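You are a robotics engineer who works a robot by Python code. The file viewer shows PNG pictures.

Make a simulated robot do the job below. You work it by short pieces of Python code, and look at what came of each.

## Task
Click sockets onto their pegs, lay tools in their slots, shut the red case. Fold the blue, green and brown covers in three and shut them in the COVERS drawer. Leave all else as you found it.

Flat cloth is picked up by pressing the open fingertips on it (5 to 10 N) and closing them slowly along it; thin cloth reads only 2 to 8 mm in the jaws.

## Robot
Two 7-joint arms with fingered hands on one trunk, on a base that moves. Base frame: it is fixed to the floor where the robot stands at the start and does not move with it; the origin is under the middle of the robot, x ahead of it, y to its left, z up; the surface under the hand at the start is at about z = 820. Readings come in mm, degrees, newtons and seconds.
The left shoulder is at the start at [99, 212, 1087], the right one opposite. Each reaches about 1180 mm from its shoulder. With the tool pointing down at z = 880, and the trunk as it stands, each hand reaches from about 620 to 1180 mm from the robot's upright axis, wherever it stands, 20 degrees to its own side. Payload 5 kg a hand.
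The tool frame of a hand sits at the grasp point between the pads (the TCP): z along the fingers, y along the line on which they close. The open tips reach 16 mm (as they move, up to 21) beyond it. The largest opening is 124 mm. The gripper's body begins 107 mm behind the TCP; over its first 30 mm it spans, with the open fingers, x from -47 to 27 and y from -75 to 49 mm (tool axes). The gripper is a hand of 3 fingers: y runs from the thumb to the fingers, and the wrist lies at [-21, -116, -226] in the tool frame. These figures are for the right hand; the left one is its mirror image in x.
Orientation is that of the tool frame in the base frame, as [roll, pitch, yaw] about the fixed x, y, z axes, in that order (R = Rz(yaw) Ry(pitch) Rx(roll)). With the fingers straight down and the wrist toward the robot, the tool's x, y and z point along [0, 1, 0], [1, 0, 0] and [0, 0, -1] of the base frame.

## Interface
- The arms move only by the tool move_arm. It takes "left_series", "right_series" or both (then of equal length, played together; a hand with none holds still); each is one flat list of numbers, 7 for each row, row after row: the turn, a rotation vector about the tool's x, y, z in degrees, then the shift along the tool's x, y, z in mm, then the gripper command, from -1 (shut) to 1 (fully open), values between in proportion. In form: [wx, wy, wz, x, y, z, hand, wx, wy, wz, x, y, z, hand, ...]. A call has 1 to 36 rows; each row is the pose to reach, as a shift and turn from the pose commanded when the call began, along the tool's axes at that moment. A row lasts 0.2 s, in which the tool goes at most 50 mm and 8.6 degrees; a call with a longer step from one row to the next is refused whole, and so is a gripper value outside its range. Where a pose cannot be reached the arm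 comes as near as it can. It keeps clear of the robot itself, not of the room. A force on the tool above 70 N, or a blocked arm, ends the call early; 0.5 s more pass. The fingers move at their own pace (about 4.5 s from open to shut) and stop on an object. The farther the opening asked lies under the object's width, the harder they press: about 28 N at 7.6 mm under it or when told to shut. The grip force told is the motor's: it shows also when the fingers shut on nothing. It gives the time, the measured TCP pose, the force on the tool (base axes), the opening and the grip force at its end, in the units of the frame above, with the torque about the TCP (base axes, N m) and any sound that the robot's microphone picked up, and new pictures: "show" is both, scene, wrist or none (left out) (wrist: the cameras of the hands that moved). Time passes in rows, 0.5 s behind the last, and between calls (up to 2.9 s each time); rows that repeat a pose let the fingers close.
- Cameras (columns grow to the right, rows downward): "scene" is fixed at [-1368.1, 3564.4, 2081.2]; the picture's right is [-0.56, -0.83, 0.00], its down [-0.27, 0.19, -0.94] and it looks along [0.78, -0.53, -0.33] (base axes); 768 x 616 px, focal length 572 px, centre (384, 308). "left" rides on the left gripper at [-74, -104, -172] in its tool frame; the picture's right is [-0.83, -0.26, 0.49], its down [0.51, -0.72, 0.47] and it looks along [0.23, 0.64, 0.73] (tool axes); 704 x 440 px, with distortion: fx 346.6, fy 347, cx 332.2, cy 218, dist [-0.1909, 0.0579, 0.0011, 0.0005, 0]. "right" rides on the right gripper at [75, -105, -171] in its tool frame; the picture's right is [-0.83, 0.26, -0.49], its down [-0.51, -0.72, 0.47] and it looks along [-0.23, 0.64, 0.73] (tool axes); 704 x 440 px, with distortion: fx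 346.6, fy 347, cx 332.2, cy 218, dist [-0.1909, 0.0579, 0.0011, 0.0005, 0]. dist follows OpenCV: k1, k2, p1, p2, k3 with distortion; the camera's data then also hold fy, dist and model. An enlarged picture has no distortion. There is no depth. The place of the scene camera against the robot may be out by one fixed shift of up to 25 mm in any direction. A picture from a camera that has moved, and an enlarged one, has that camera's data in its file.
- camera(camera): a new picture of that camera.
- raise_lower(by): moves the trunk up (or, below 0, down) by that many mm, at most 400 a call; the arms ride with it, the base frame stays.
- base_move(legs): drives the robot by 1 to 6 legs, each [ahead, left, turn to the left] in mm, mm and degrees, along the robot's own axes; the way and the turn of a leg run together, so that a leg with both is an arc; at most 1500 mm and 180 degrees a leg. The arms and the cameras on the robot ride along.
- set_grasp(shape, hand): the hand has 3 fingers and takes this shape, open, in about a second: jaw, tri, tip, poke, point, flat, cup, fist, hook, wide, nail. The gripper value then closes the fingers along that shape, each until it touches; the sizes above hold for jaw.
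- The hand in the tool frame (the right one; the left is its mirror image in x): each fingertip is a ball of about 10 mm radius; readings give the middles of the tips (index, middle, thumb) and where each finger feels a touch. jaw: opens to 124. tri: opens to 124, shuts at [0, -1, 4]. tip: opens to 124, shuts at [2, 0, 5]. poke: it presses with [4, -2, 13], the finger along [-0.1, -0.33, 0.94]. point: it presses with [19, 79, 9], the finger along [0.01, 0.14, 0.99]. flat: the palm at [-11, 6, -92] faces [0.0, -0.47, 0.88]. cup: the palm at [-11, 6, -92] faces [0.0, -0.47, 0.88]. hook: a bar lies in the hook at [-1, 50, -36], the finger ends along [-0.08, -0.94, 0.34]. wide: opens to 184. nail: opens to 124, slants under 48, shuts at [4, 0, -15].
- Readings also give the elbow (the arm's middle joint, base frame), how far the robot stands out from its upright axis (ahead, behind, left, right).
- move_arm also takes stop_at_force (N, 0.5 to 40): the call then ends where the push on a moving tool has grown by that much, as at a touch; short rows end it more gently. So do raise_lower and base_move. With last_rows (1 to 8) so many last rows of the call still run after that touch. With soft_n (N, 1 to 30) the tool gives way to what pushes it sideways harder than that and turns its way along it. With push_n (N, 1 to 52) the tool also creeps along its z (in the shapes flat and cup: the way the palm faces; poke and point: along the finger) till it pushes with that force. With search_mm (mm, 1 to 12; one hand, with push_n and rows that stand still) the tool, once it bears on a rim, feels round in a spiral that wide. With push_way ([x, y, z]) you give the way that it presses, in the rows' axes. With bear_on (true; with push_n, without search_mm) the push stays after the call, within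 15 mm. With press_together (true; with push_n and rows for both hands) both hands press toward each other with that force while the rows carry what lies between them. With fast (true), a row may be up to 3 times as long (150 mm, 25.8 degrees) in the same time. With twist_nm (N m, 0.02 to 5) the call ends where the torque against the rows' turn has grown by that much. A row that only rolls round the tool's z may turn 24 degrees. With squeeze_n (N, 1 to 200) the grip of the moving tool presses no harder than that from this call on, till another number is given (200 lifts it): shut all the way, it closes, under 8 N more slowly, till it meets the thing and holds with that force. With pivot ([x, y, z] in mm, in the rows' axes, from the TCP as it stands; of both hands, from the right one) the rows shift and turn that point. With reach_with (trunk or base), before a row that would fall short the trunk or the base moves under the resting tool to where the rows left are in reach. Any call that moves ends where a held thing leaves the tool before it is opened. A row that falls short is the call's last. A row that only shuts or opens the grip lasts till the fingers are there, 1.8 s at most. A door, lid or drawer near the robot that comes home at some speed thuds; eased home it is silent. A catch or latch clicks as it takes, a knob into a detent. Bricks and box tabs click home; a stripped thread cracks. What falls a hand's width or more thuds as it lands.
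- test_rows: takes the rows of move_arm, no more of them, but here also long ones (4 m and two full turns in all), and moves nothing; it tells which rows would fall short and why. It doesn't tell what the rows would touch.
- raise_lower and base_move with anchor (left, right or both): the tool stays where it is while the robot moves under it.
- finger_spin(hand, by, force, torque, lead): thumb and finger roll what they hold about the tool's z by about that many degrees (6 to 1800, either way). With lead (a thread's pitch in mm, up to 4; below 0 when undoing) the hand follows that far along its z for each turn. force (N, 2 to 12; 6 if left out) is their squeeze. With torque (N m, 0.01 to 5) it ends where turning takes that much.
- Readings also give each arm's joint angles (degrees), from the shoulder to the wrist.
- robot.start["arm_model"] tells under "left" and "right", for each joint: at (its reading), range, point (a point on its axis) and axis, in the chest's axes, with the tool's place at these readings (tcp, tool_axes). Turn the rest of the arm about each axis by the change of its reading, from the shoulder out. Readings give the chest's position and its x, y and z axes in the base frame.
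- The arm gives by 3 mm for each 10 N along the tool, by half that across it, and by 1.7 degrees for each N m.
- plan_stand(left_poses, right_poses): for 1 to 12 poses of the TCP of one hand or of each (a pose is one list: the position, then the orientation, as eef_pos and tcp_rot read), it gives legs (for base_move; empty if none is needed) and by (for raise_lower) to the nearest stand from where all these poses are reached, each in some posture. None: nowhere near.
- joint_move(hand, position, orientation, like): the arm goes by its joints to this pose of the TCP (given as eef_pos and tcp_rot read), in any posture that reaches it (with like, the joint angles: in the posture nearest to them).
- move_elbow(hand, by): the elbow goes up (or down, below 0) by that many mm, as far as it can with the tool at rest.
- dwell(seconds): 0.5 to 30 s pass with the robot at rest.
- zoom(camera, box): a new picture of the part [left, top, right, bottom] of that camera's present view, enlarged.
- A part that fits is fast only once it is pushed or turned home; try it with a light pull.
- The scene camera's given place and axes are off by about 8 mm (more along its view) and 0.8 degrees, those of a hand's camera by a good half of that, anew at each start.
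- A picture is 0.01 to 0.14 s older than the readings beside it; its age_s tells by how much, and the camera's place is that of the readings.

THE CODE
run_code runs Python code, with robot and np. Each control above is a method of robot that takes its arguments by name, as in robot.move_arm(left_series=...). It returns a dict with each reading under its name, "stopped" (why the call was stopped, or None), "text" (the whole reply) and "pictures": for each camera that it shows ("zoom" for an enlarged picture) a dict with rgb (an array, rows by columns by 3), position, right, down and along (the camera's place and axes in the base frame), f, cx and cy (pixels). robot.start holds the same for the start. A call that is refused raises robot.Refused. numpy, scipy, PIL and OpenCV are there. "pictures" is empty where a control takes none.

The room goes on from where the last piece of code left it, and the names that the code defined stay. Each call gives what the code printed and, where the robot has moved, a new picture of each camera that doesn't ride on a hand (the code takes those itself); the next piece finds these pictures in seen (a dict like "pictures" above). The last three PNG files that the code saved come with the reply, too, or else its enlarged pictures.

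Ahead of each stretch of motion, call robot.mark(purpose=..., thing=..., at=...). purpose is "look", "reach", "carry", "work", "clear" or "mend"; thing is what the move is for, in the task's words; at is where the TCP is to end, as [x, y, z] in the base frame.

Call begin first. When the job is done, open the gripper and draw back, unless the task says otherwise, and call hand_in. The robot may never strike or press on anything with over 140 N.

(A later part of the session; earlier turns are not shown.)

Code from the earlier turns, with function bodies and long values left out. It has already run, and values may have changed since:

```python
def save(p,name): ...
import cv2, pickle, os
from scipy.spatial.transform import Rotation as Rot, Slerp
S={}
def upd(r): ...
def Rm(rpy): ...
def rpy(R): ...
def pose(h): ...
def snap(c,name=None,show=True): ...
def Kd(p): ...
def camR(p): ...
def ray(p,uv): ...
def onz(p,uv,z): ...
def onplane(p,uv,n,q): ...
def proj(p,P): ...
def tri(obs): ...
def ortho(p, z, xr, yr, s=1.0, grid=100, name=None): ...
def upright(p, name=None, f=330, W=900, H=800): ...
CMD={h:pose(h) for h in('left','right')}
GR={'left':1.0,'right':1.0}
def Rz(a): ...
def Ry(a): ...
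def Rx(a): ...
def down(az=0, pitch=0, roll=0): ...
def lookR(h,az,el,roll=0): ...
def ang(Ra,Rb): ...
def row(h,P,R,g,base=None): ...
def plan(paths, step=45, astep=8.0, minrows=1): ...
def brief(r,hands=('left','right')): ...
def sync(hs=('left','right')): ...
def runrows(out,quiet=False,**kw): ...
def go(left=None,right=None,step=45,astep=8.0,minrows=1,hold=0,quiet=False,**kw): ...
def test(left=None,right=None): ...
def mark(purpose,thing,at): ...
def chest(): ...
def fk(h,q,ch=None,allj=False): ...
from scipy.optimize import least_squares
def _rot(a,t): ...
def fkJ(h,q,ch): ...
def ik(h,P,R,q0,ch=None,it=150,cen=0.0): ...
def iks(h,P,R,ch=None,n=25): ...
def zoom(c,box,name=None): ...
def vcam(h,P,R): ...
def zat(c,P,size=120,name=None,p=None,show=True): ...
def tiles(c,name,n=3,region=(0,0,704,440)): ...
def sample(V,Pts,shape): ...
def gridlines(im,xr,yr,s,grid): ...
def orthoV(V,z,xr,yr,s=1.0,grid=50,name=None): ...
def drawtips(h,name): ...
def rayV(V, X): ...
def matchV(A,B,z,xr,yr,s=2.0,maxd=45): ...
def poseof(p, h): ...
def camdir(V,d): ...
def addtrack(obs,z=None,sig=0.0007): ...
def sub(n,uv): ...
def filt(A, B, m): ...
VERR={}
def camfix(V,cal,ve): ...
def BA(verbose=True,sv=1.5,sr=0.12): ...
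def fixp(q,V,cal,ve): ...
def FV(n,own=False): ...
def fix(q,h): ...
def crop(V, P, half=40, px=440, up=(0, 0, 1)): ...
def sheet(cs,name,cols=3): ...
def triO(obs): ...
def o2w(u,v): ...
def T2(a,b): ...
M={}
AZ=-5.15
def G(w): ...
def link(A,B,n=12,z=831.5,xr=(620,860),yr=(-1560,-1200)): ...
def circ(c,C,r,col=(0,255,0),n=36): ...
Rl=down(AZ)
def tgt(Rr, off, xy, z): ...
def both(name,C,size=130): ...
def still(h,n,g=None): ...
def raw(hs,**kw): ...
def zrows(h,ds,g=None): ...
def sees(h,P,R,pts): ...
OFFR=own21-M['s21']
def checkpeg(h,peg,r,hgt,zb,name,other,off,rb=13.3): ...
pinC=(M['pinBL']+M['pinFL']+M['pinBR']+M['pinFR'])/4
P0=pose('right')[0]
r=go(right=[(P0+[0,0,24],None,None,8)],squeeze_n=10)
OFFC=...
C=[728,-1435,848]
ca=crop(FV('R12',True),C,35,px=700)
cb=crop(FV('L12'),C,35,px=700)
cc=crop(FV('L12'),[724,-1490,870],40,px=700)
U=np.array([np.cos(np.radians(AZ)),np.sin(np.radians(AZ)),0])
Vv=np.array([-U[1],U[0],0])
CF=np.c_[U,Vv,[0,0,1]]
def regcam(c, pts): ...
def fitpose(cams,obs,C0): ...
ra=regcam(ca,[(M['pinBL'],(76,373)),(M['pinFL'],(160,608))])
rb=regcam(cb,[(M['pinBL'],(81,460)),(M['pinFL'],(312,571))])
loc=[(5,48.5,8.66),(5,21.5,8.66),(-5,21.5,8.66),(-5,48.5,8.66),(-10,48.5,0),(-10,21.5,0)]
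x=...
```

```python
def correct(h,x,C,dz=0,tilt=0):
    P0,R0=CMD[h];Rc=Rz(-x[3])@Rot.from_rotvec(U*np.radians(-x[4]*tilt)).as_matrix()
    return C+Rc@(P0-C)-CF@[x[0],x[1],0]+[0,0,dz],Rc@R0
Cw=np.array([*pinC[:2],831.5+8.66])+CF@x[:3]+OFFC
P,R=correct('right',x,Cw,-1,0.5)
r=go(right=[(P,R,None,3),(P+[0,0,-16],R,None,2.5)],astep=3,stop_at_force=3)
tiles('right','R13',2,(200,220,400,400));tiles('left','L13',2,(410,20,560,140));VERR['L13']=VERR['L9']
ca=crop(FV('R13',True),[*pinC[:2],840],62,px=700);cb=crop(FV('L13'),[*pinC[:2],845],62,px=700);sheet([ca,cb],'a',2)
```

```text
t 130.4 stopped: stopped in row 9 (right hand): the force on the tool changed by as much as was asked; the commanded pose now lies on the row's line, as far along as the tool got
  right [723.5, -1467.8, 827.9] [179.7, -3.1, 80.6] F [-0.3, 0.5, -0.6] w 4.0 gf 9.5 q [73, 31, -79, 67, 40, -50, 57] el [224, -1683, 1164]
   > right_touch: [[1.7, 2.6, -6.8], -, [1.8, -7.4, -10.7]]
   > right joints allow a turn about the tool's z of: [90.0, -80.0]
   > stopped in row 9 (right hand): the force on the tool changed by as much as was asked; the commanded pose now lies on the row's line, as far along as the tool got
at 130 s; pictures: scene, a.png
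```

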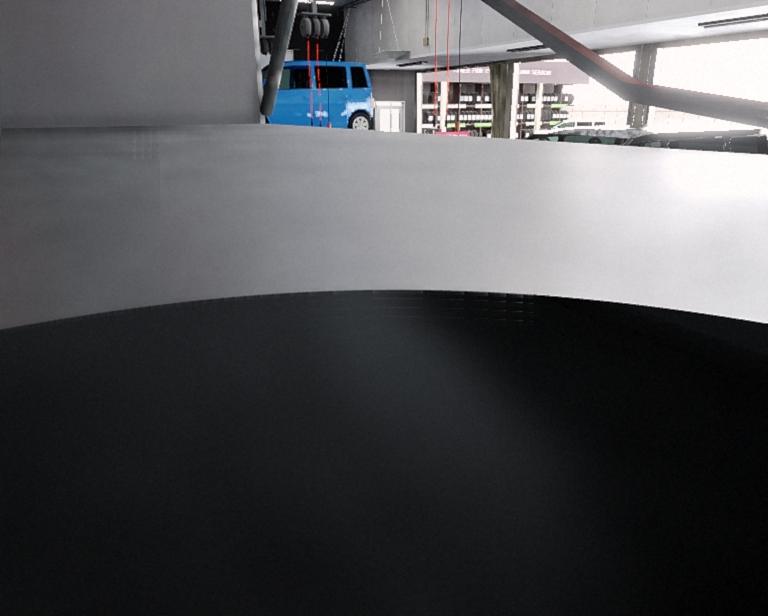

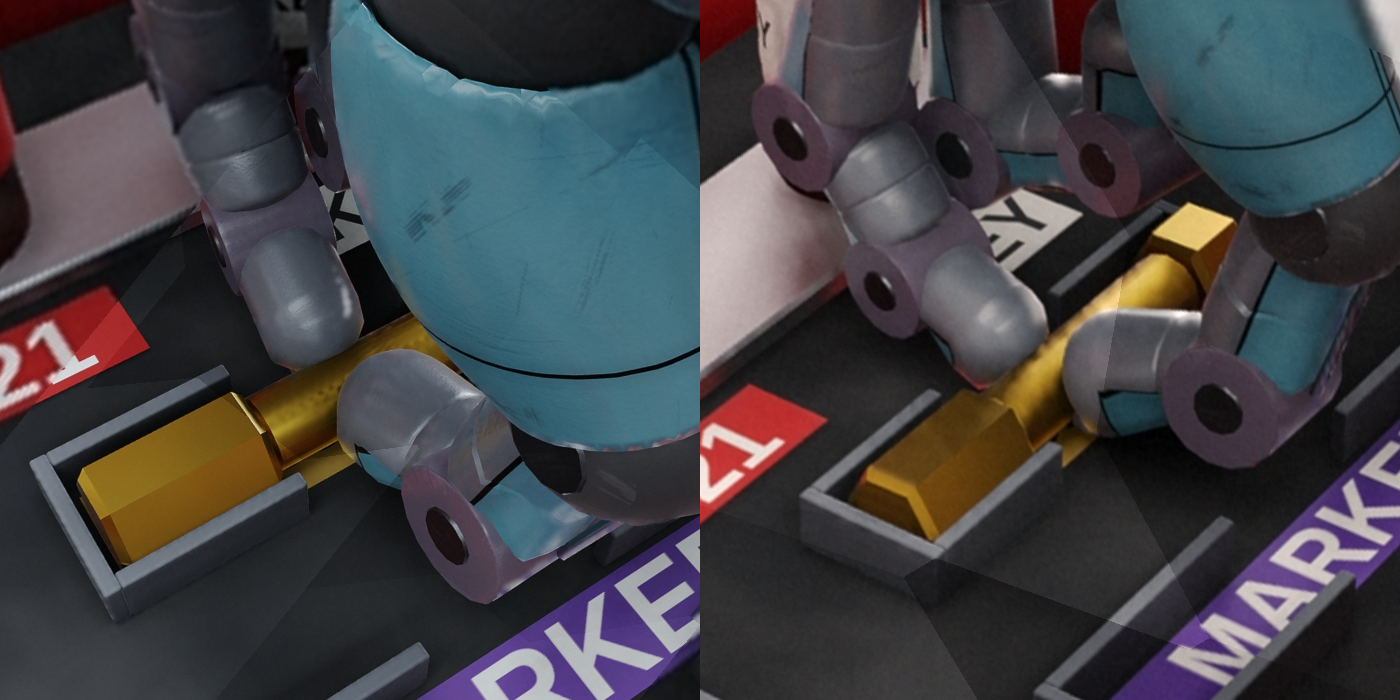

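```python
ra=regcam(ca,[(M['pinBL'],(31,461)),(M['pinFL'],(110,595))]);rb=regcam(cb,[(M['pinBL'],(101,493)),(M['pinFL'],(233,563))])
P0,R0=pose('right')
for n,a,b in(('thumb hub',(443,533),(522,410)),('index hub1',(217,247),(176,286)),('mid hub',(317,131),(256,152))):
    X,e=tri([(ra,a),(rb,b)]);print(n,R0.T@(X+OFFC-P0),e,CF.T@(X-[*pinC[:2],831.5]))
print(S['right_fingertips'])
extC=(M['extBL']+M['extFL']+M['extBR']+M['extFR'])/4;valC=(M['valBL']+M['valFL']+M['valBR']+M['valFR'])/4;marC=(M['marBL']+M['marFL']+M['marBR']+M['marFR'])/4
for c in(pinC,extC,valC,marC): print(c,'to front outer',(c-M['rimFR'])@U)
for az in(85,60,30): print(az,ik('right',np.array([505,-1332,815.]),down(az),S['right_joint angles'],cen=2))
orthoV(FV('R4'),821+20.8,(430,590),(-1380,-1290),6,grid=10,name='a')
```

```text
shift [ 4.5 -2.   2. ]
shift [ 1.  -0.   0.3]
thumb hub [ 13.  -41.7 -26.7] [1.1, 1.1] [-40.6  10.6  25.8]
index hub1 [ 17.3  30.2 -20.5] [0.7, 0.7] [31.5  9.8 20.3]
mid hub [ -2.   29.1 -40.8] [0.2, 0.2] [ 28.8 -10.4  39.5]
[[7.3, 10.9, -14.0], [-11.7, -2.9, -70.8], [2.8, -15.9, -15.9]]
[  727.4 -1466.    841.8] to front outer 107.70258789405554
[  742.6 -1296.8   841.7] to front outer 107.68390731009788
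[  682.6 -1291.4   841.9] to front outer 47.46844068886146
[  667.4 -1460.5   841.9] to front outer 47.485214121778185
85 (array([ 57.8,  33.6, -62.8,  84.3,  84.6, -62.1, -54.3]), np.float64(0.00855692785032883), array([  155.9, -1702.7,  1088.7]), np.float64(52.87389629068471))
60 (array([ 56.2,  37.8, -65.5,  93.1,  67.6, -50.5, -20. ]), np.float64(0.0031028532598638523), array([  132.2, -1730.4,  1091.9]), np.float64(50.93423634979598))
30 (array([ 53.8,  38.5, -66.9, 100.8,  37.7, -53.4,  26.9]), np.float64(0.003451029193868369), array([  117.6, -1734. ,  1081.6]), np.float64(43.23226518567988))
at 130 s; pictures: a.png
```

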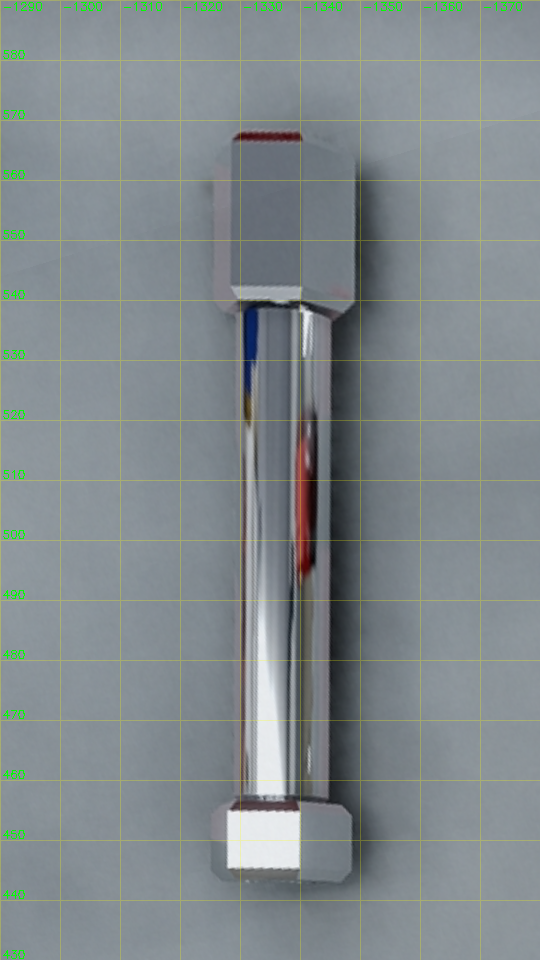

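```python
mark('clear','hanger pin',[710,-1465,890])
r=raw(['right'],right_series=[0,0,0,0,0,0,G(22)]);GR['right']=G(22);print(S['right_fingertips'])
P0,R0=pose('right')
go(right=[(P0+[0,0,24],None,G(24),12),(P0+[-20,3,60],Rl,G(27),22)],quiet=True)
Re=down(86)
P=tgt(Re,[4,-1,0],np.array([509.4,-1334.1])+OFFR[:2],815)
mark('reach','extension',P)
go(right=[([530,-1345,880],down(78),G(27),30),([*P[:2],850],Re,G(27),18)],astep=8.4)
tiles('right','R14',3,(100,150,460,440))
orthoV(FV('R14',True),818.5+20.8,(430,590),(-1380,-1290),6,grid=10,name='a')
save(zat('left',[*pinC[:2],840],110),'b.png')
```

```text
t 132.2 stopped: None
  right [723.4, -1467.8, 827.7] [179.7, -3.0, 80.6] F [-0.1, 0.4, -0.1] w 22.4 gf 0.0 q [73, 31, -79, 67, 40, -50, 57] el [224, -1683, 1164]
   > left_mean force: [-0.33, 0.06, 0.18]
   > right_mean force: [-0.2, 0.38, 0.03]
   > right joints allow a turn about the tool's z of: [90.0, -80.0]
[[6.0, 21.2, -14.3], [-12.4, -5.5, -56.8], [1.6, -21.6, -15.7]]
t 136.7 stopped: None
  right [510.6, -1331.0, 851.4] [179.7, -0.3, 175.7] F [0.1, 0.3, -0.3] w 26.6 gf 0.0 q [74, 38, -83, 86, 99, -52, -54] el [197, -1730, 1180]
   > right joints allow a turn about the tool's z of: [200.0, -140.0]
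at 137 s; pictures: scene, a.png, b.png
```

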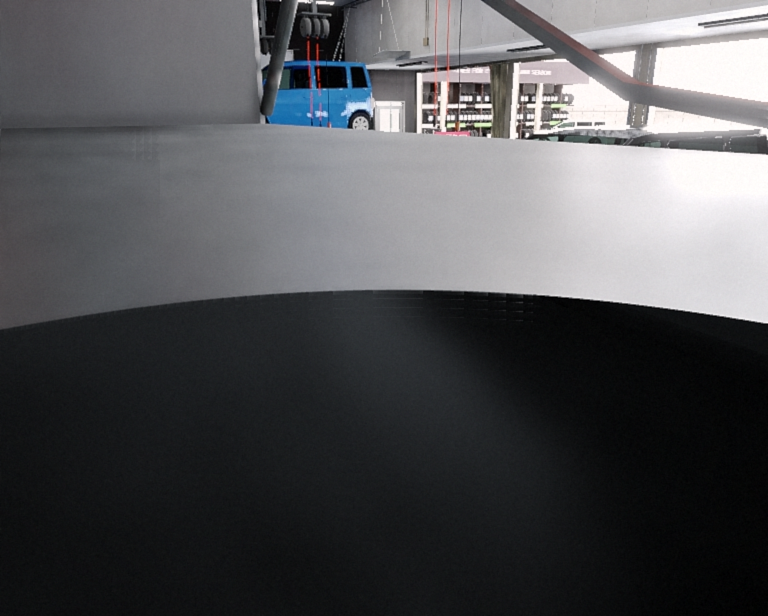

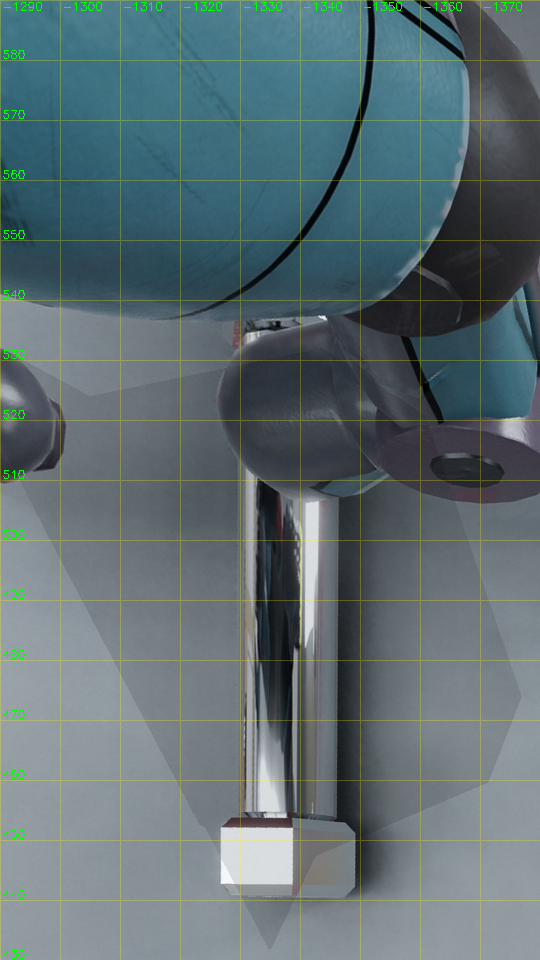

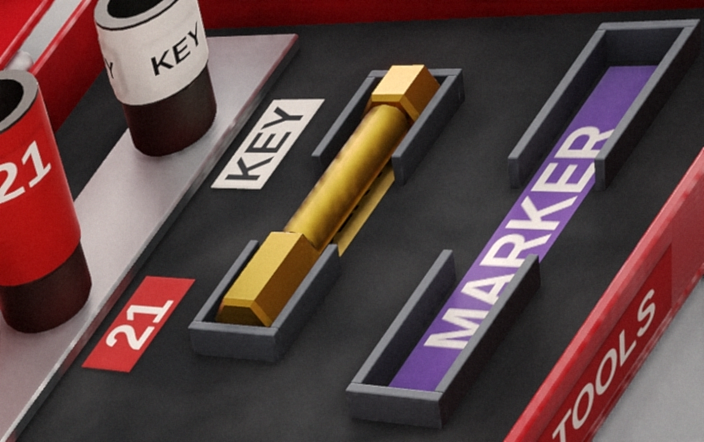

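```python
def hexmodel(c,C,segs,R=CF,col=(0,255,0)):
    for s0,s1,r in segs:
        for s in(s0,s1):
            pts=proj(c,[np.array(C)+R@[r*np.cos(t),s,r*np.sin(t)] for t in np.radians([0,60,120,180])])
            cv2.polylines(c['rgb'],[np.round(pts*8).astype(np.int32)],False,col,1,cv2.LINE_AA,3)
tiles('left','L14',2,(410,20,560,140));VERR['L14']=VERR['L9']
cb=crop(FV('L14'),[*pinC[:2],842],52,px=800);cb['position']=cb['position']+[1,0,0.2]
hexmodel(cb,[*pinC[:2],831.5+8.66],[(21.5,48.5,10),(-48.5,-37.5,10)]);save(cb,'a.png')
P=tgt(Re,[4,-1,0],[506.9,-1333.0],809)
r=go(right=[([*P[:2],835],Re,G(27),15),([*P[:2],821],Re,G(27),8),(P,Re,G(27),2.5)],stop_at_force=2.5)
r=raw(['right'],right_series=[0,0,0,0,0,0,-1]*3,squeeze_n=10,push_n=3);GR['right']=-1
print(S['right_fingertips'])
mark('carry','extension',[extC[0],extC[1],826])
P0=pose('right')[0]
r=go(right=[(P0+[0,0,24],None,None,8)]);sync(['right'])
save(zat('right',[490,-1333,850],240),'b.png');save(zat('left',[505,-1333,860],150),'c.png')
```

```text
t 139.6 stopped: stopped in row 9 (right hand): the force on the tool changed by as much as was asked; the commanded pose now lies on the row's line, as far along as the tool got
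  right [510.7, -1331.6, 812.7] [179.7, -0.3, 175.7] F [-0.6, -0.4, 1.5] w 27.2 gf 0.0 q [71, 36, -84, 82, 99, -51, -57] el [196, -1720, 1162]
   > right_touch: [[9.2, 17.9, -4.6], -, -]
   > right joints allow a turn about the tool's z of: [200.0, -130.0]
   > stopped in row 9 (right hand): the force on the tool changed by as much as was asked; the commanded pose now lies on the row's line, as far along as the tool got
t 142.3 stopped: None
  right [510.9, -1331.7, 812.0] [179.7, -0.3, 175.6] F [-0.5, -0.3, 3.1] w 8.9 gf 10.2 q [71, 36, -84, 82, 99, -51, -57] el [196, -1720, 1161]
   > left_mean force: [-0.22, 0.02, 0.07]
   > right_mean force: [-0.75, -0.36, 4.46]
   > right_touch: [[5.8, 5.2, -14.9], -, [3.4, -12.2, -15.8]]
   > right joints allow a turn about the tool's z of: [200.0, -130.0]
[[5.6, 10.5, -15.4], [-11.7, -3.1, -71.5], [3.0, -20.1, -17.5]]
t 143.3 stopped: None
  right [511.3, -1331.8, 834.1] [179.7, -0.3, 175.7] F [-0.6, 0.4, -2.4] w 7.8 gf 9.8 q [72, 37, -83, 84, 99, -52, -55] el [196, -1726, 1170]
   > right_touch: [[5.6, 4.2, -15.7], -, [2.8, -11.6, -15.4]]
   > right joints allow a turn about the tool's z of: [200.0, -140.0]
at 143 s; pictures: scene, a.png, b.png, c.png
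```

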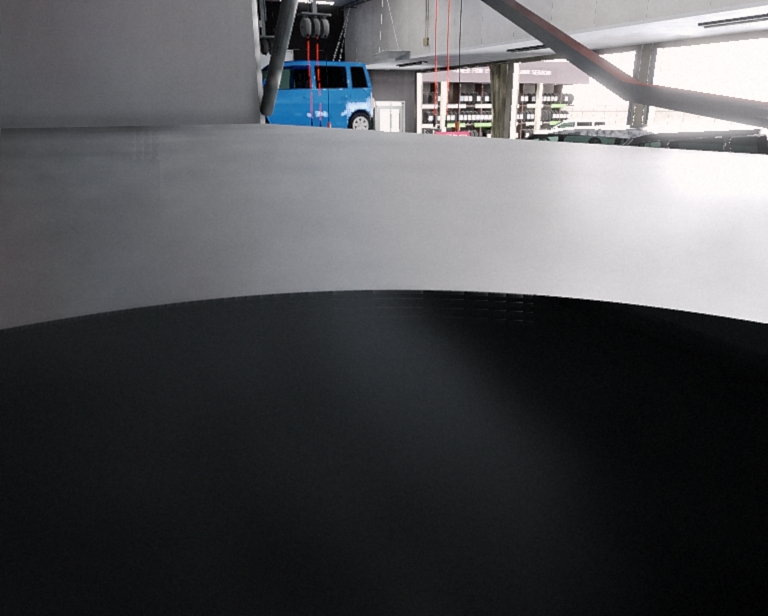

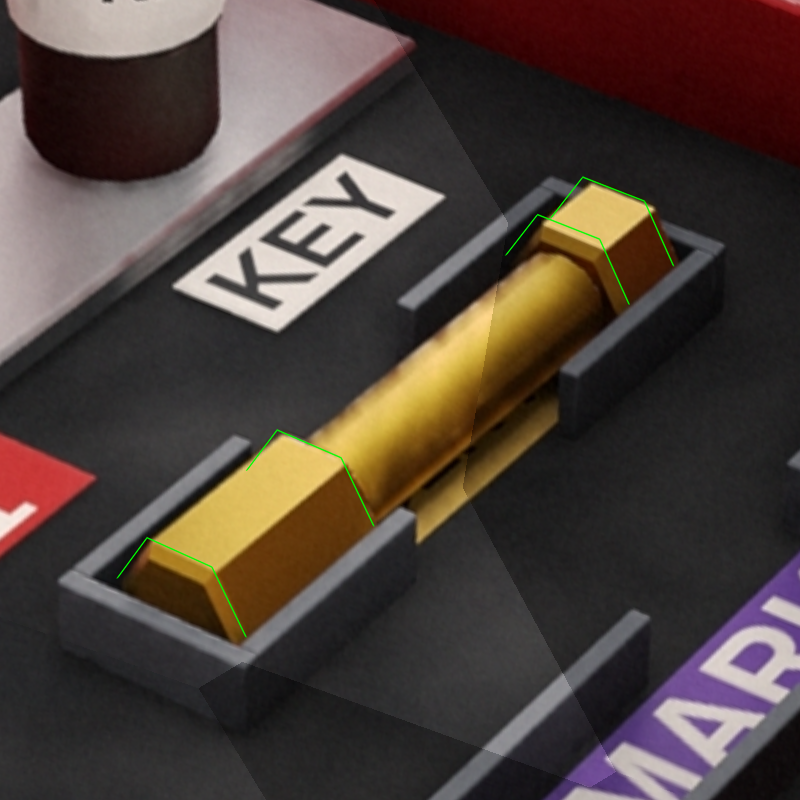

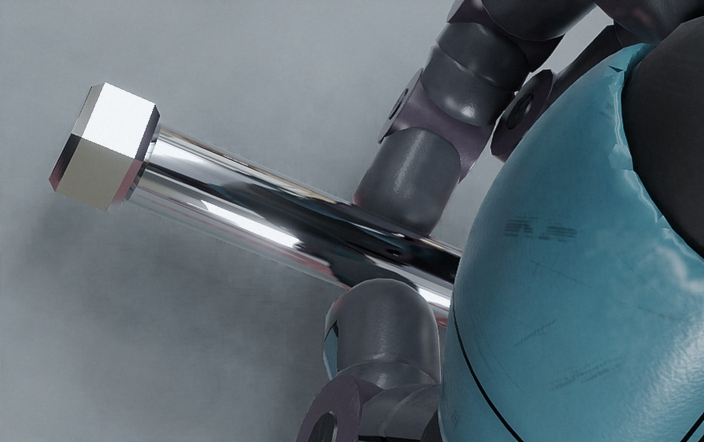

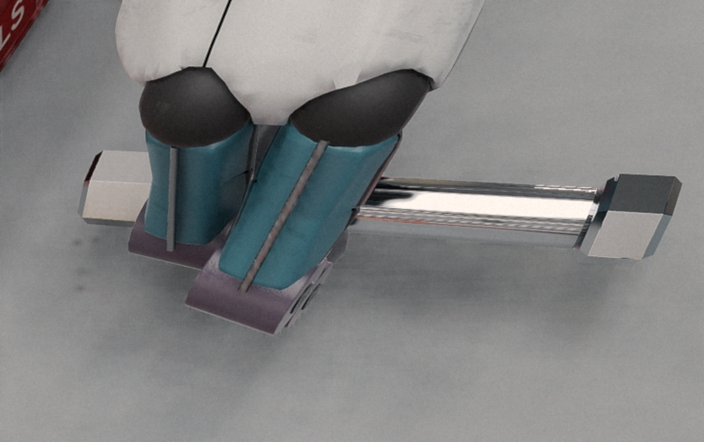

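```python
R=down(AZ-3.7)
P=tgt(R,[7.5,-3.7,0],extC[:2]+OFFC[:2],838)
go(right=[([520,-1330,868],down(70),None,18),([670,-1300,878],down(2),None,30),(P+[-12,0,22],R,None,22),(P,R,None,9)],astep=8.2)
print(S['right_fingertips'])
tiles('right','R15',3,(120,170,400,420));tiles('left','L15',2,(340,70,500,220));VERR['L15']=VERR['L9']
C=extC+Vv*45+[0,0,8]
ca=crop(FV('R15',True),C,35,px=700);cb=crop(FV('L15'),C,35,px=700);sheet([ca,cb],'a',2)
cc=crop(FV('L15'),extC+[0,0,15],75,px=800);save(cc,'b.png')
```

```text
t 147.2 stopped: None
  right [741.8, -1301.2, 838.9] [179.7, 0.2, 81.2] F [-0.1, 0.2, -2.2] w 7.4 gf 9.8 q [74, 15, -78, 61, 32, -59, 62] el [274, -1563, 1151]
   > right_touch: [[5.5, 3.8, -15.0], -, [3.7, -11.3, -14.8]]
   > right joints allow a turn about the tool's z of: [70.0, -80.0]
[[5.7, 10.9, -14.0], [-11.7, -3.1, -71.5], [2.9, -20.0, -16.0]]
at 147 s; pictures: scene, a.png, b.png
```

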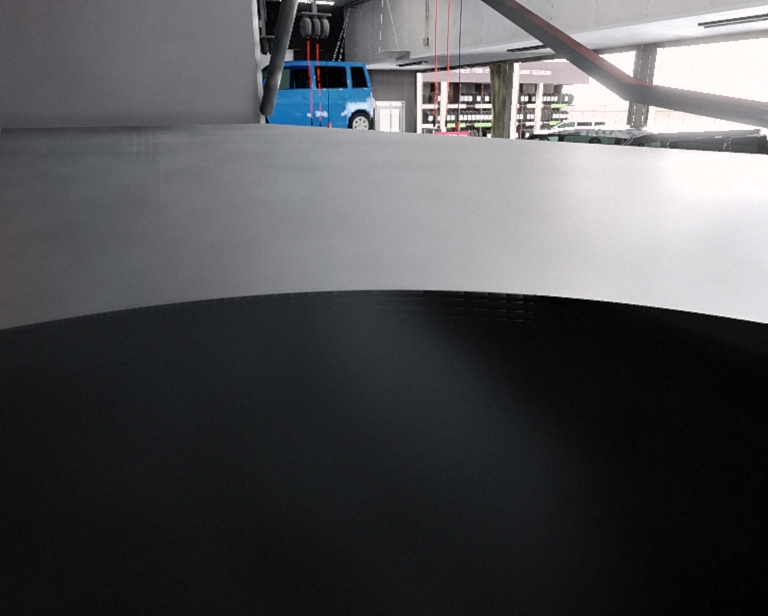

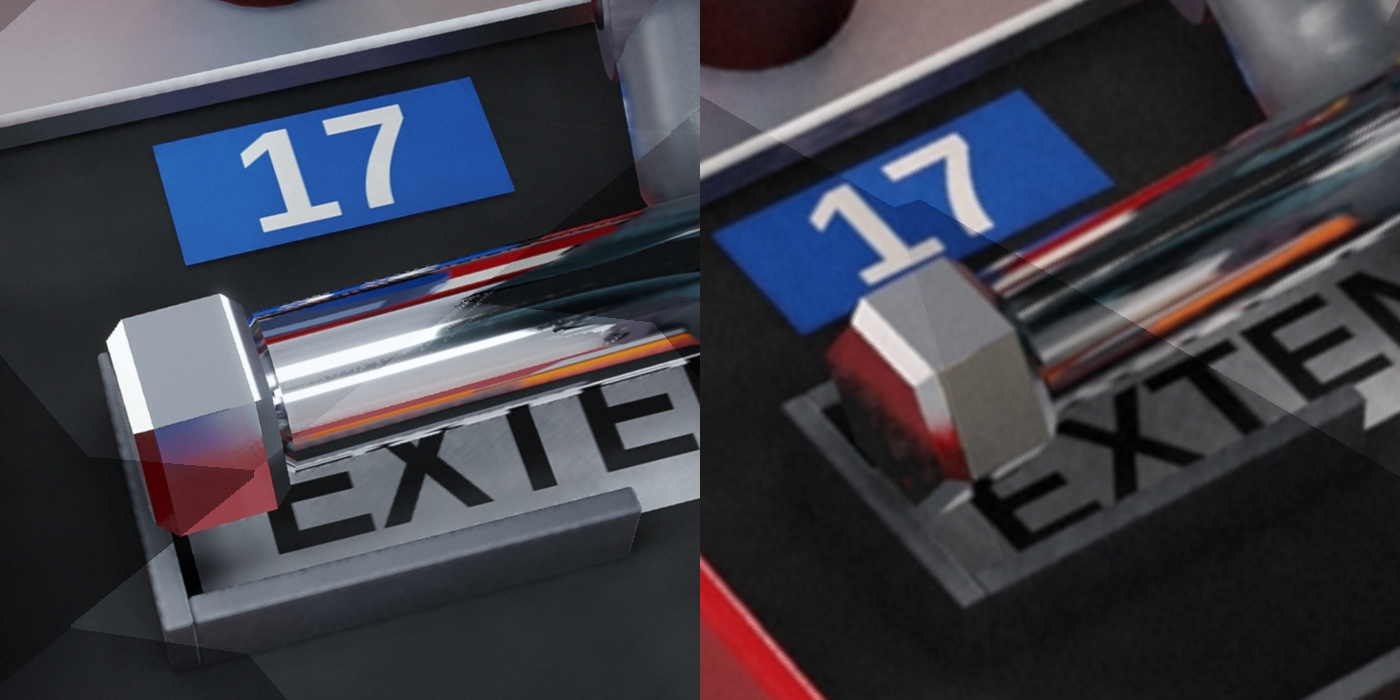

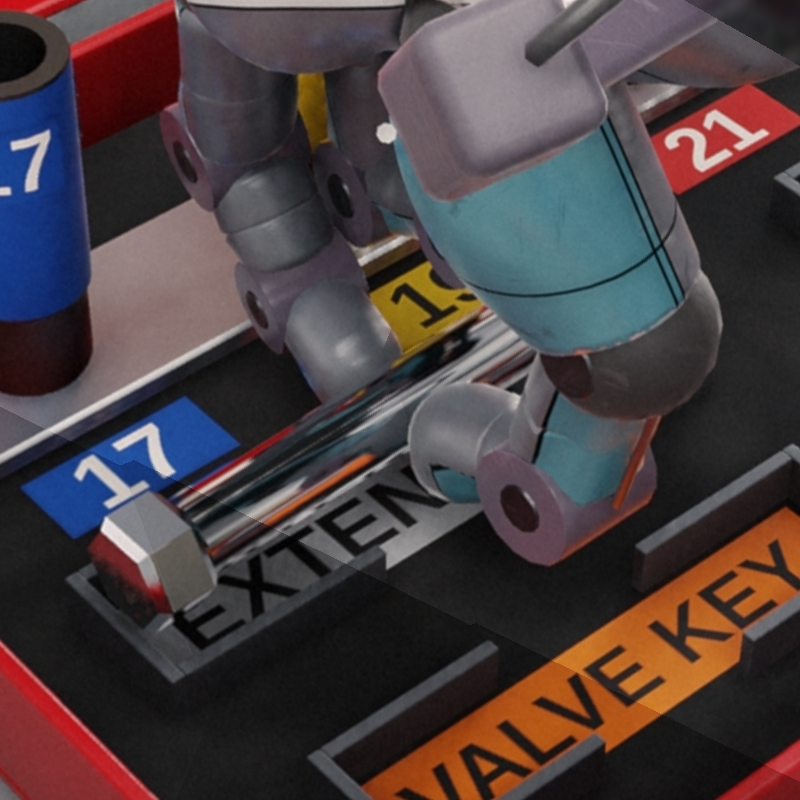

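```python
def fitpose(cams,obs,C0,edges=None,rs=7.7):
    def f(x):
        R=CF@Rot.from_euler('zxy',x[3:6],degrees=True).as_matrix();res=[];C=C0+CF@x[:3]
        for k,(c,o) in enumerate(zip(cams,obs)):
            for loc,uv in o:
                X=C+R@np.array(loc,float);v=ray(c,uv)[0];d=X-c['position'];res+=list(d-v*(v@d))
            for sg,uv in (edges[k] if edges else []):
                v=ray(c,uv)[0];n=np.cross(v,R[:,1]);n/=np.linalg.norm(n);res.append(n@(c['position']-C)-sg*x[6])
        res.append((x[6]-rs)*0.3)
        return np.array(res)
    s=least_squares(f,np.r_[np.zeros(6),rs]);print('fwd,left,up',s.x[:3],'yaw,tilt(left up),roll',s.x[3:6],'r',s.x[6].round(1),'rms',np.sqrt((s.fun**2).mean()).round(2));return s.x
ra=regcam(ca,[(M['extBL'],(98,356)),(M['extFL'],(166,632))]);rb=regcam(cb,[(M['extBL'],(82,405)),(M['extFL'],(266,606))])
loc=[(6,60.6,10.39),(6,51,10.39),(-6,51,10.39),(-6,60.6,10.39),(-12,60.6,0),(-12,51,0)]
x=fitpose([ra,rb],[list(zip(loc,[(122,320),(222,294),(252,403),(153,430),(186,536),(277,510)])),list(zip(loc,[(163,299),(241,255),(313,329),(238,373),(271,480),(347,440)]))],np.array([*extC[:2],831.5+10.39]),
  [[(1,(260,314)),(1,(640,211)),(-1,(300,469)),(-1,(690,361))],[(1,(290,268)),(1,(670,78)),(-1,(360,402)),(-1,(690,228))]])
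```

```text
shift [ 4.1 -2.2  1.3]
shift [ 1.   0.2 -0. ]
fwd,left,up [ 1.1  4.4 12.8] yaw,tilt(left up),roll [ 2.2  0.6 -2.5] r 7.6 rms 0.22
at 147 s; pictures: none, as the robot has not moved
```

```python
Cw=np.array([*extC[:2],831.5+10.39])+CF@x[:3]+OFFC
P,R=correct('right',x,Cw,-1,0)
r=go(right=[(P,R,None,3),(P+[0,0,-15],R,None,2.5)],astep=3,stop_at_force=3)
tiles('right','R16',2,(150,200,400,420));tiles('left','L16',2,(340,70,520,220));VERR['L16']=VERR['L9']
ca=crop(FV('R16',True),extC+Vv*20,62,px=700);cb=crop(FV('L16'),extC,72,px=700)
cb['position']=cb['position']+[1,0,0.2];ca['position']=ca['position']+[4.1,-2.2,1.5]
for c in(ca,cb): hexmodel(c,[*extC[:2],831.5+10.39],[(51,60.6,12),(-60.6,-36,12)])
sheet([ca,cb],'a',2)
```

```text
t 149.2 stopped: None
  right [739.4, -1305.9, 823.8] [179.7, 0.2, 79.4] F [0.1, 0.5, 0.1] w 7.4 gf 10.3 q [73, 15, -78, 60, 30, -59, 63] el [271, -1559, 1143]
   > right_touch: [[5.6, 3.9, -14.9], -, [4.2, -11.3, -14.9]]
   > right joints allow a turn about the tool's z of: [60.0, -80.0]
at 149 s; pictures: scene, a.png
```

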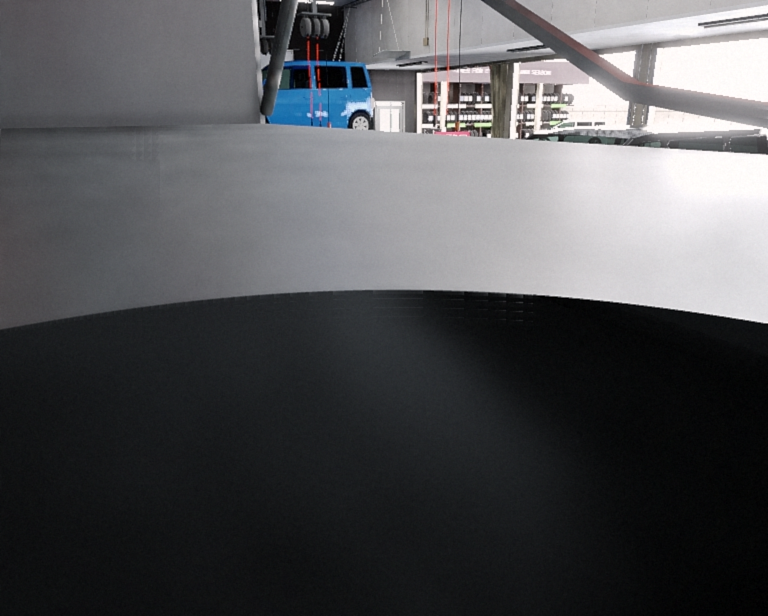

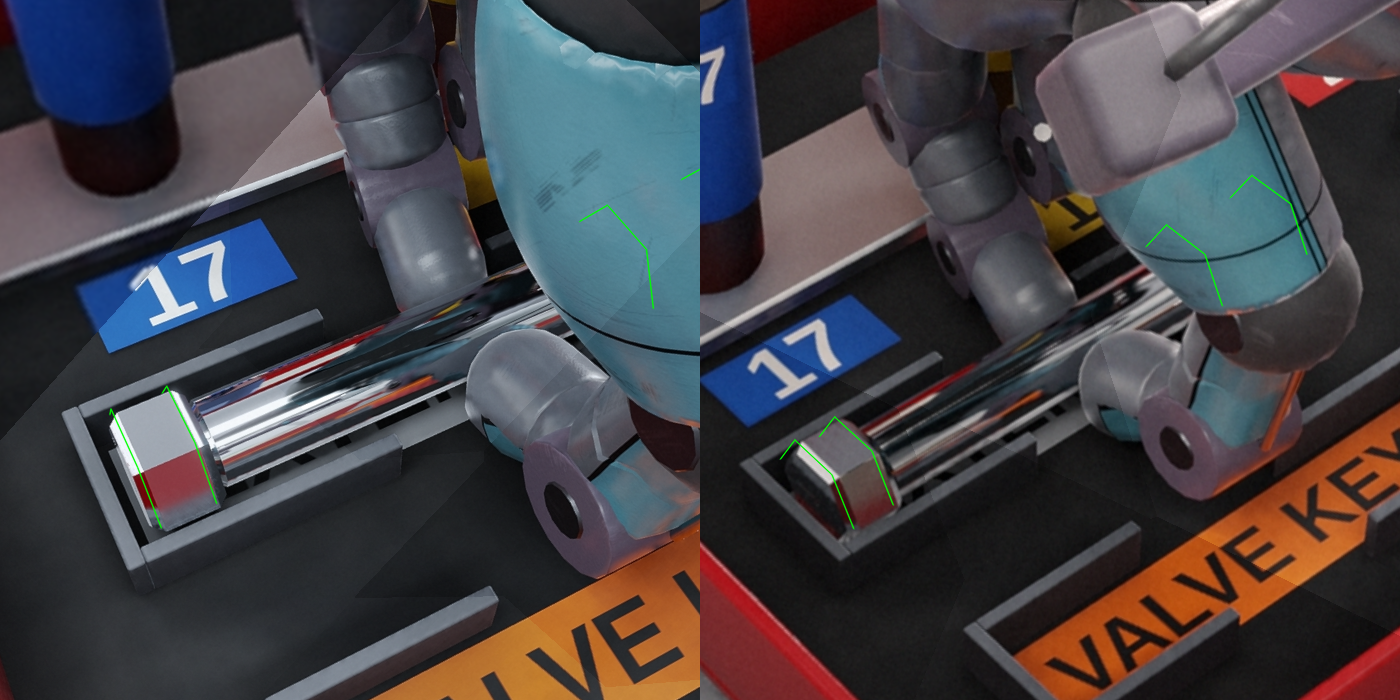

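```python
mark('clear','extension',[540,-1700,1050])
r=raw(['right'],right_series=[0,0,0,0,0,0,G(23)]);GR['right']=G(23)
P0,R0=pose('right')
go(right=[(P0+[0,0,24],None,G(24),12),(P0+[-20,0,70],Rl,G(27),24)],quiet=True)
orthoV(FV('L9'),821+15.6,(620,670),(-1145,-985),7,grid=10,name='a');orthoV(FV('L9'),821+19,(465,595),(-1130,-1050),7,grid=10,name='b')
pts=[valC+Vv*55,valC-Vv*55,marC+Vv*70,marC-Vv*70,[890,-1400,1120]]
for P,R in(([560,-1700,1040],down(25)),([560,-1700,1040],down(15)),([620,-1720,1040],down(30)),([560,-1680,1080],down(15,5))):
    print(P,sees('right',P,R,pts),ik('right',np.array(P,float),R,S['right_joint angles'],cen=2))
for c in(valC,marC): print(ik('left',np.array([*c[:2],825.]),down(AZ+4,-13),S['left_joint angles'],cen=2))
```

```text
t 150.8 stopped: None
  right [739.5, -1306.2, 823.6] [179.6, 0.2, 79.3] F [0.6, -0.1, 1.9] w 28.3 gf 8.5 q [73, 15, -78, 60, 30, -59, 63] el [271, -1560, 1143]
   > left_mean force: [-0.09, 0.05, -0.01]
   > right_mean force: [0.09, 0.27, 1.43]
   > right_touch: [[9.1, 16.8, -4.9], -, -]
   > right joints allow a turn about the tool's z of: [60.0, -80.0]
[560, -1700, 1040] [(126, 39, ''), (156, 88, ''), (169, 110, ''), (220, 189, ''), (367, -65, '')] (array([ 68.2,  64.7, -57.2,  91.7,  81.3, -56. ,  -7.8]), np.float64(0.006069272788708771), array([   34.3, -1875.5,  1252.5]), np.float64(52.32976393900593))
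[560, -1700, 1040] [(64, 40, ''), (108, 91, ''), (127, 113, ''), (193, 189, ''), (314, -99, '')] (array([ 69.3,  65.7, -59.6,  94.9,  72.9, -55.1,   7.8]), np.float64(0.004362894613638445), array([   29.6, -1878.9,  1258.9]), np.float64(49.123878626957136))
[620, -1720, 1040] [(110, 36, ''), (133, 86, ''), (144, 109, ''), (185, 193, ''), (356, -68, '')] (array([ 70.5,  56.4, -53.9,  77.2,  85.1, -60.9, -22.4]), np.float64(0.0078935357614988), array([   90.8, -1842.6,  1233.4]), np.float64(54.09291719242036))
[560, -1680, 1080] [(65, 89, ''), (106, 137, ''), (125, 159, ''), (189, 232, ''), (299, -34, '')] (array([ 70.4,  67.6, -59. ,  99.7,  71.4, -52.6,  11.8]), np.float64(0.003489699488719971), array([   18.8, -1885.5,  1270.5]), np.float64(44.33617591186018))
(array([ 70.7,  14.8, -71.9,  62.4,  40.9, -68.6,  51.9]), np.float64(0.010649561637971951), array([ 308.1, -961.1, 1132.6]), np.float64(37.77670766618597))
(array([ 74.5,  -3.6, -76.9,  45. ,  40.9, -66.7,  56.4]), np.float64(0.03290450860193639), array([  313.5, -1115.8,  1156.1]), np.float64(19.40463707581306))
at 152 s; pictures: scene, a.png, b.png
```

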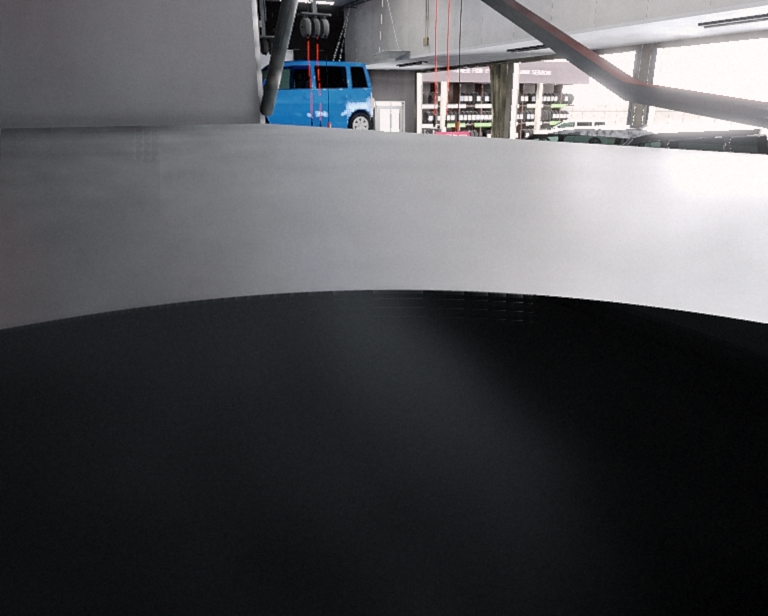

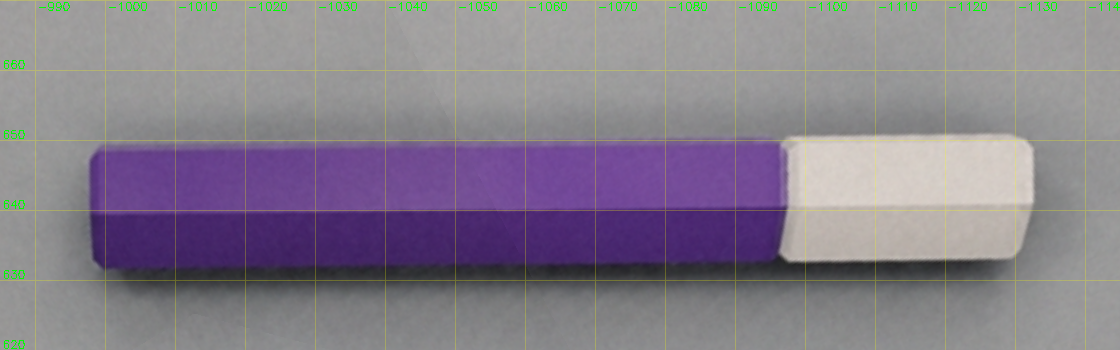

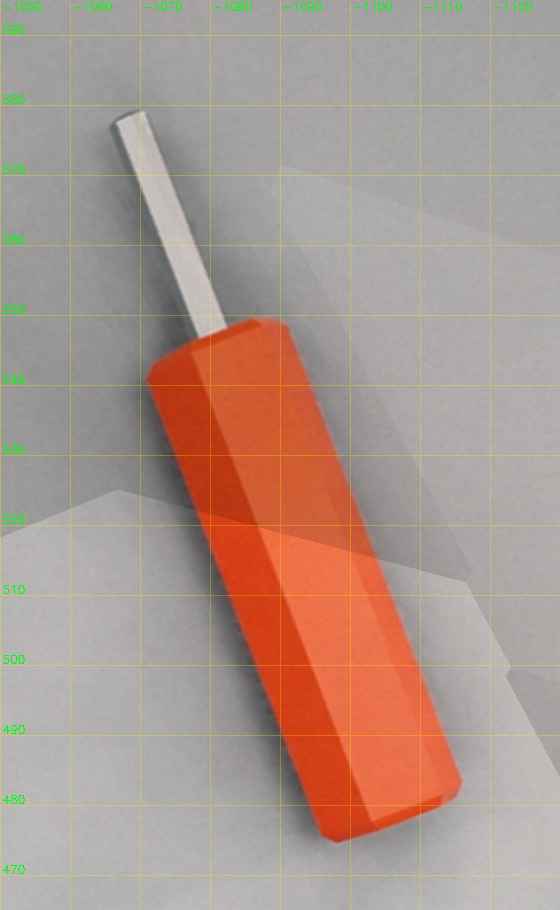

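```python
r=upd(robot.set_grasp(shape='nail',hand='left'));GR['left']=1.0;sync(['left'])
OFFL=np.array([1.0,0,1.5])
Rk=down(0.55+3)
P=tgt(Rk,[-4,-1.5,0],np.array([644.7,-1065.1])+OFFL[:2],816)
mark('reach','marker',P)
go(left=[([635,-1055,930],down(-6),G(30),15),([*P[:2],855],Rk,G(30),12)],right=[([640,-1520,990],down(8),G(40),30),([560,-1700,1040],down(25),G(40),36)])
print(S['left_fingertips'])
tiles('left','L17',3,(250,150,560,440));tiles('right','R17',4,(0,0,440,330))
link('R17','R4');link('R17','L4');XS=BA(False)
orthoV(FV('L17',True),822.5+15.6,(620,670),(-1145,-985),7,grid=10,name='a')
cb=crop(FV('R17'),(extC+pinC)/2,160,px=1000);hexmodel(cb,[*extC[:2],831.5+10.39],[(51,60.6,12),(-60.6,-36,12)]);save(cb,'b.png')
```

```text
t 158.2 stopped: None
  left [647.1, -1061.6, 855.0] [-179.8, 0.1, 93.4] F [-0.1, 0.1, 0.1] w 31.0 gf 0.0 q [51, 37, -49, 90, 25, -69, 49] el [183, -774, 1071]
  right [559.1, -1700.0, 1038.8] [179.8, -0.1, 114.8] F [-0.2, 0.0, -0.3] w 40.1 gf 0.1 q [78, 67, -71, 92, 85, -51, -7] el [35, -1883, 1285]
   > left joints allow a turn about the tool's z of: [190.0, -80.0]
   > right joints allow a turn about the tool's z of: [170.0, -160.0]
[[-3.6, 24.8, -15.0], [12.0, -4.0, -56.8], [-2.9, -26.0, -17.7]]
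R17 R4 238 shift [4.5 3. ] [0.7 1.1]
R17 L4 177 shift [4.6 2.9] [0.6 1.2]
at 158 s; pictures: scene, a.png, b.png
```

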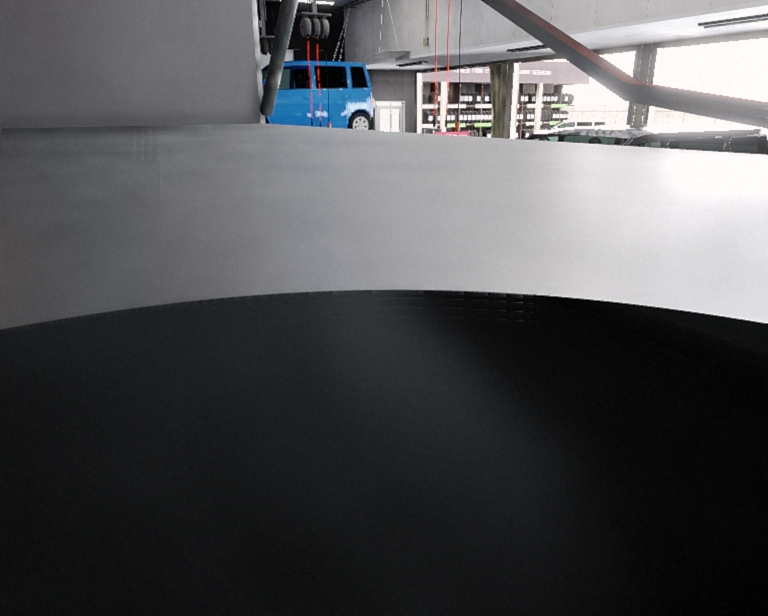

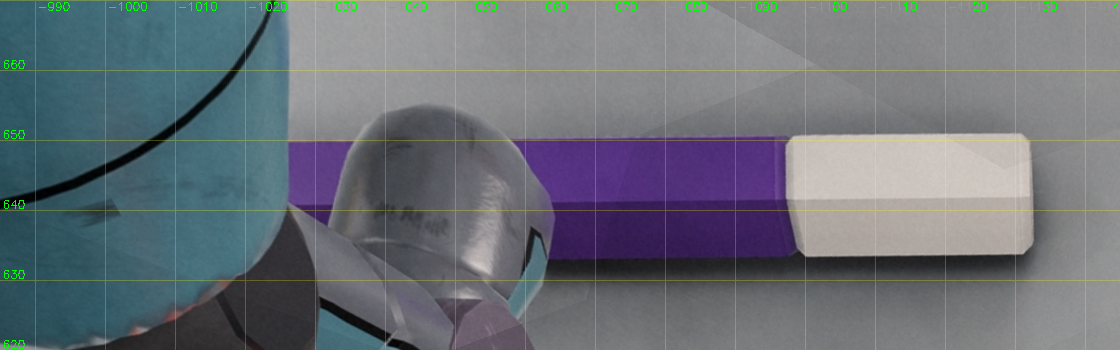

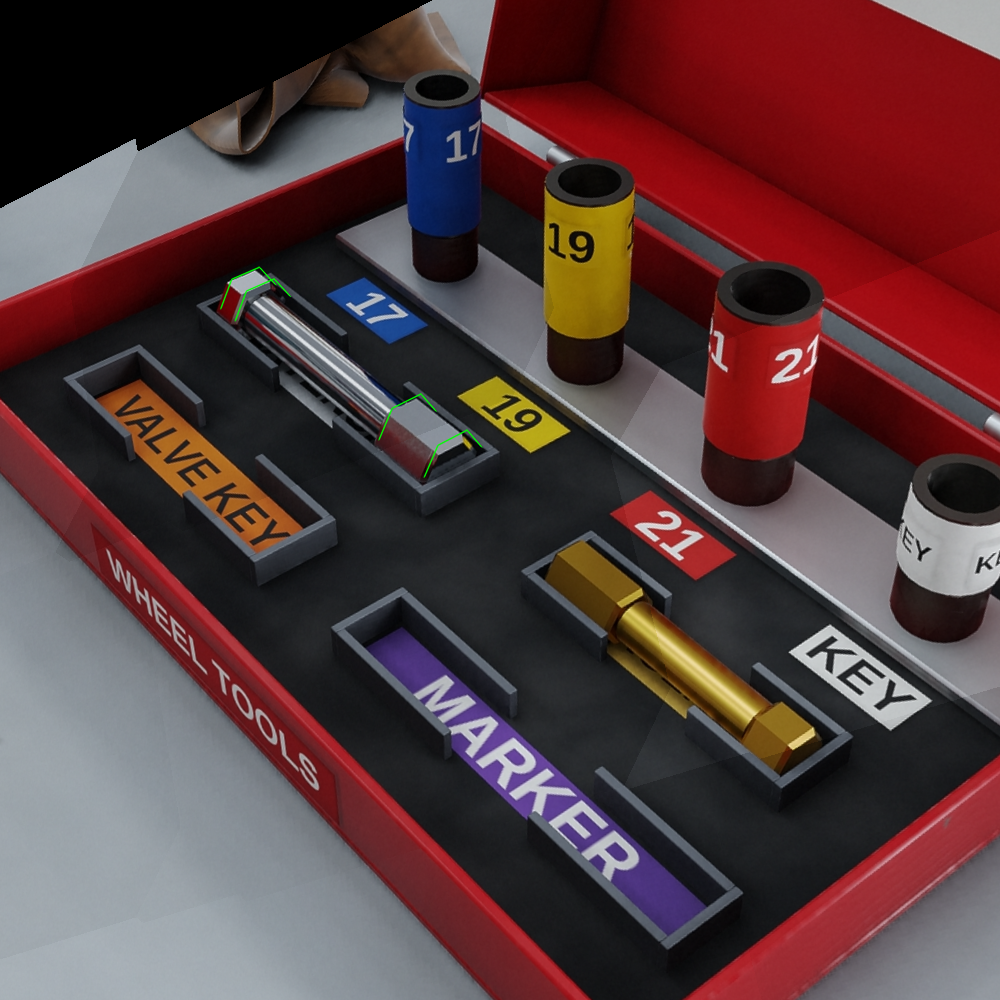

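```python
r=go(left=[([*P[:2],838],Rk,G(30),15),([*P[:2],825],Rk,G(30),8),([*P[:2],812],Rk,G(30),2.5)],stop_at_force=2.5)
r=raw(['left'],left_series=[0,0,0,0,0,0,-1]*3,squeeze_n=7,push_n=3);GR['left']=-1
print(S['left_fingertips'])
mark('carry','marker',[marC[0],marC[1],830])
P0=pose('left')[0]
r=go(left=[(P0+[0,0,24],None,None,8)]);sync(['left'])
save(zat('left',[645,-1090,850],240),'b.png')
```

```text
t 161.2 stopped: stopped in row 10 (left hand): the force on the tool changed by as much as was asked; the commanded pose now lies on the row's line, as far along as the tool got
  left [647.6, -1062.2, 817.1] [-179.9, 0.2, 93.4] F [-0.4, 0.1, 2.9] w 29.8 gf 0.1 q [49, 36, -49, 87, 23, -65, 50] el [176, -783, 1057]
   > left_touch: [[-9.2, 19.2, -4.1], -, -]
   > left joints allow a turn about the tool's z of: [150.0, -160.0]
   > stopped in row 10 (left hand): the force on the tool changed by as much as was asked; the commanded pose now lies on the row's line, as far along as the tool got
t 163.6 stopped: None
  left [647.2, -1062.4, 816.0] [-179.8, 0.2, 93.4] F [-0.2, 0.5, 3.6] w 12.2 gf 7.1 q [49, 36, -49, 87, 23, -65, 50] el [176, -783, 1057]
   > left_mean force: [-0.25, 0.45, 4.15]
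   > left_touch: [[-5.7, 7.7, -10.9], -, [-2.7, -10.9, -13.0]]
   > right_mean force: [-0.21, 0.16, -0.34]
   > left joints allow a turn about the tool's z of: [150.0, -150.0]
[[-5.7, 13.9, -15.6], [13.2, -2.6, -70.1], [-3.0, -18.8, -17.2]]
t 164.7 stopped: None
  left [646.9, -1062.0, 838.4] [-179.8, 0.1, 93.4] F [-0.3, 0.1, -0.5] w 10.8 gf 6.9 q [50, 36, -49, 89, 24, -67, 49] el [179, -778, 1063]
   > left_touch: [[-4.5, 7.4, -11.8], -, [-4.3, -9.7, -13.2]]
   > left joints allow a turn about the tool's z of: [190.0, -90.0]
at 165 s; pictures: scene, b.png
```

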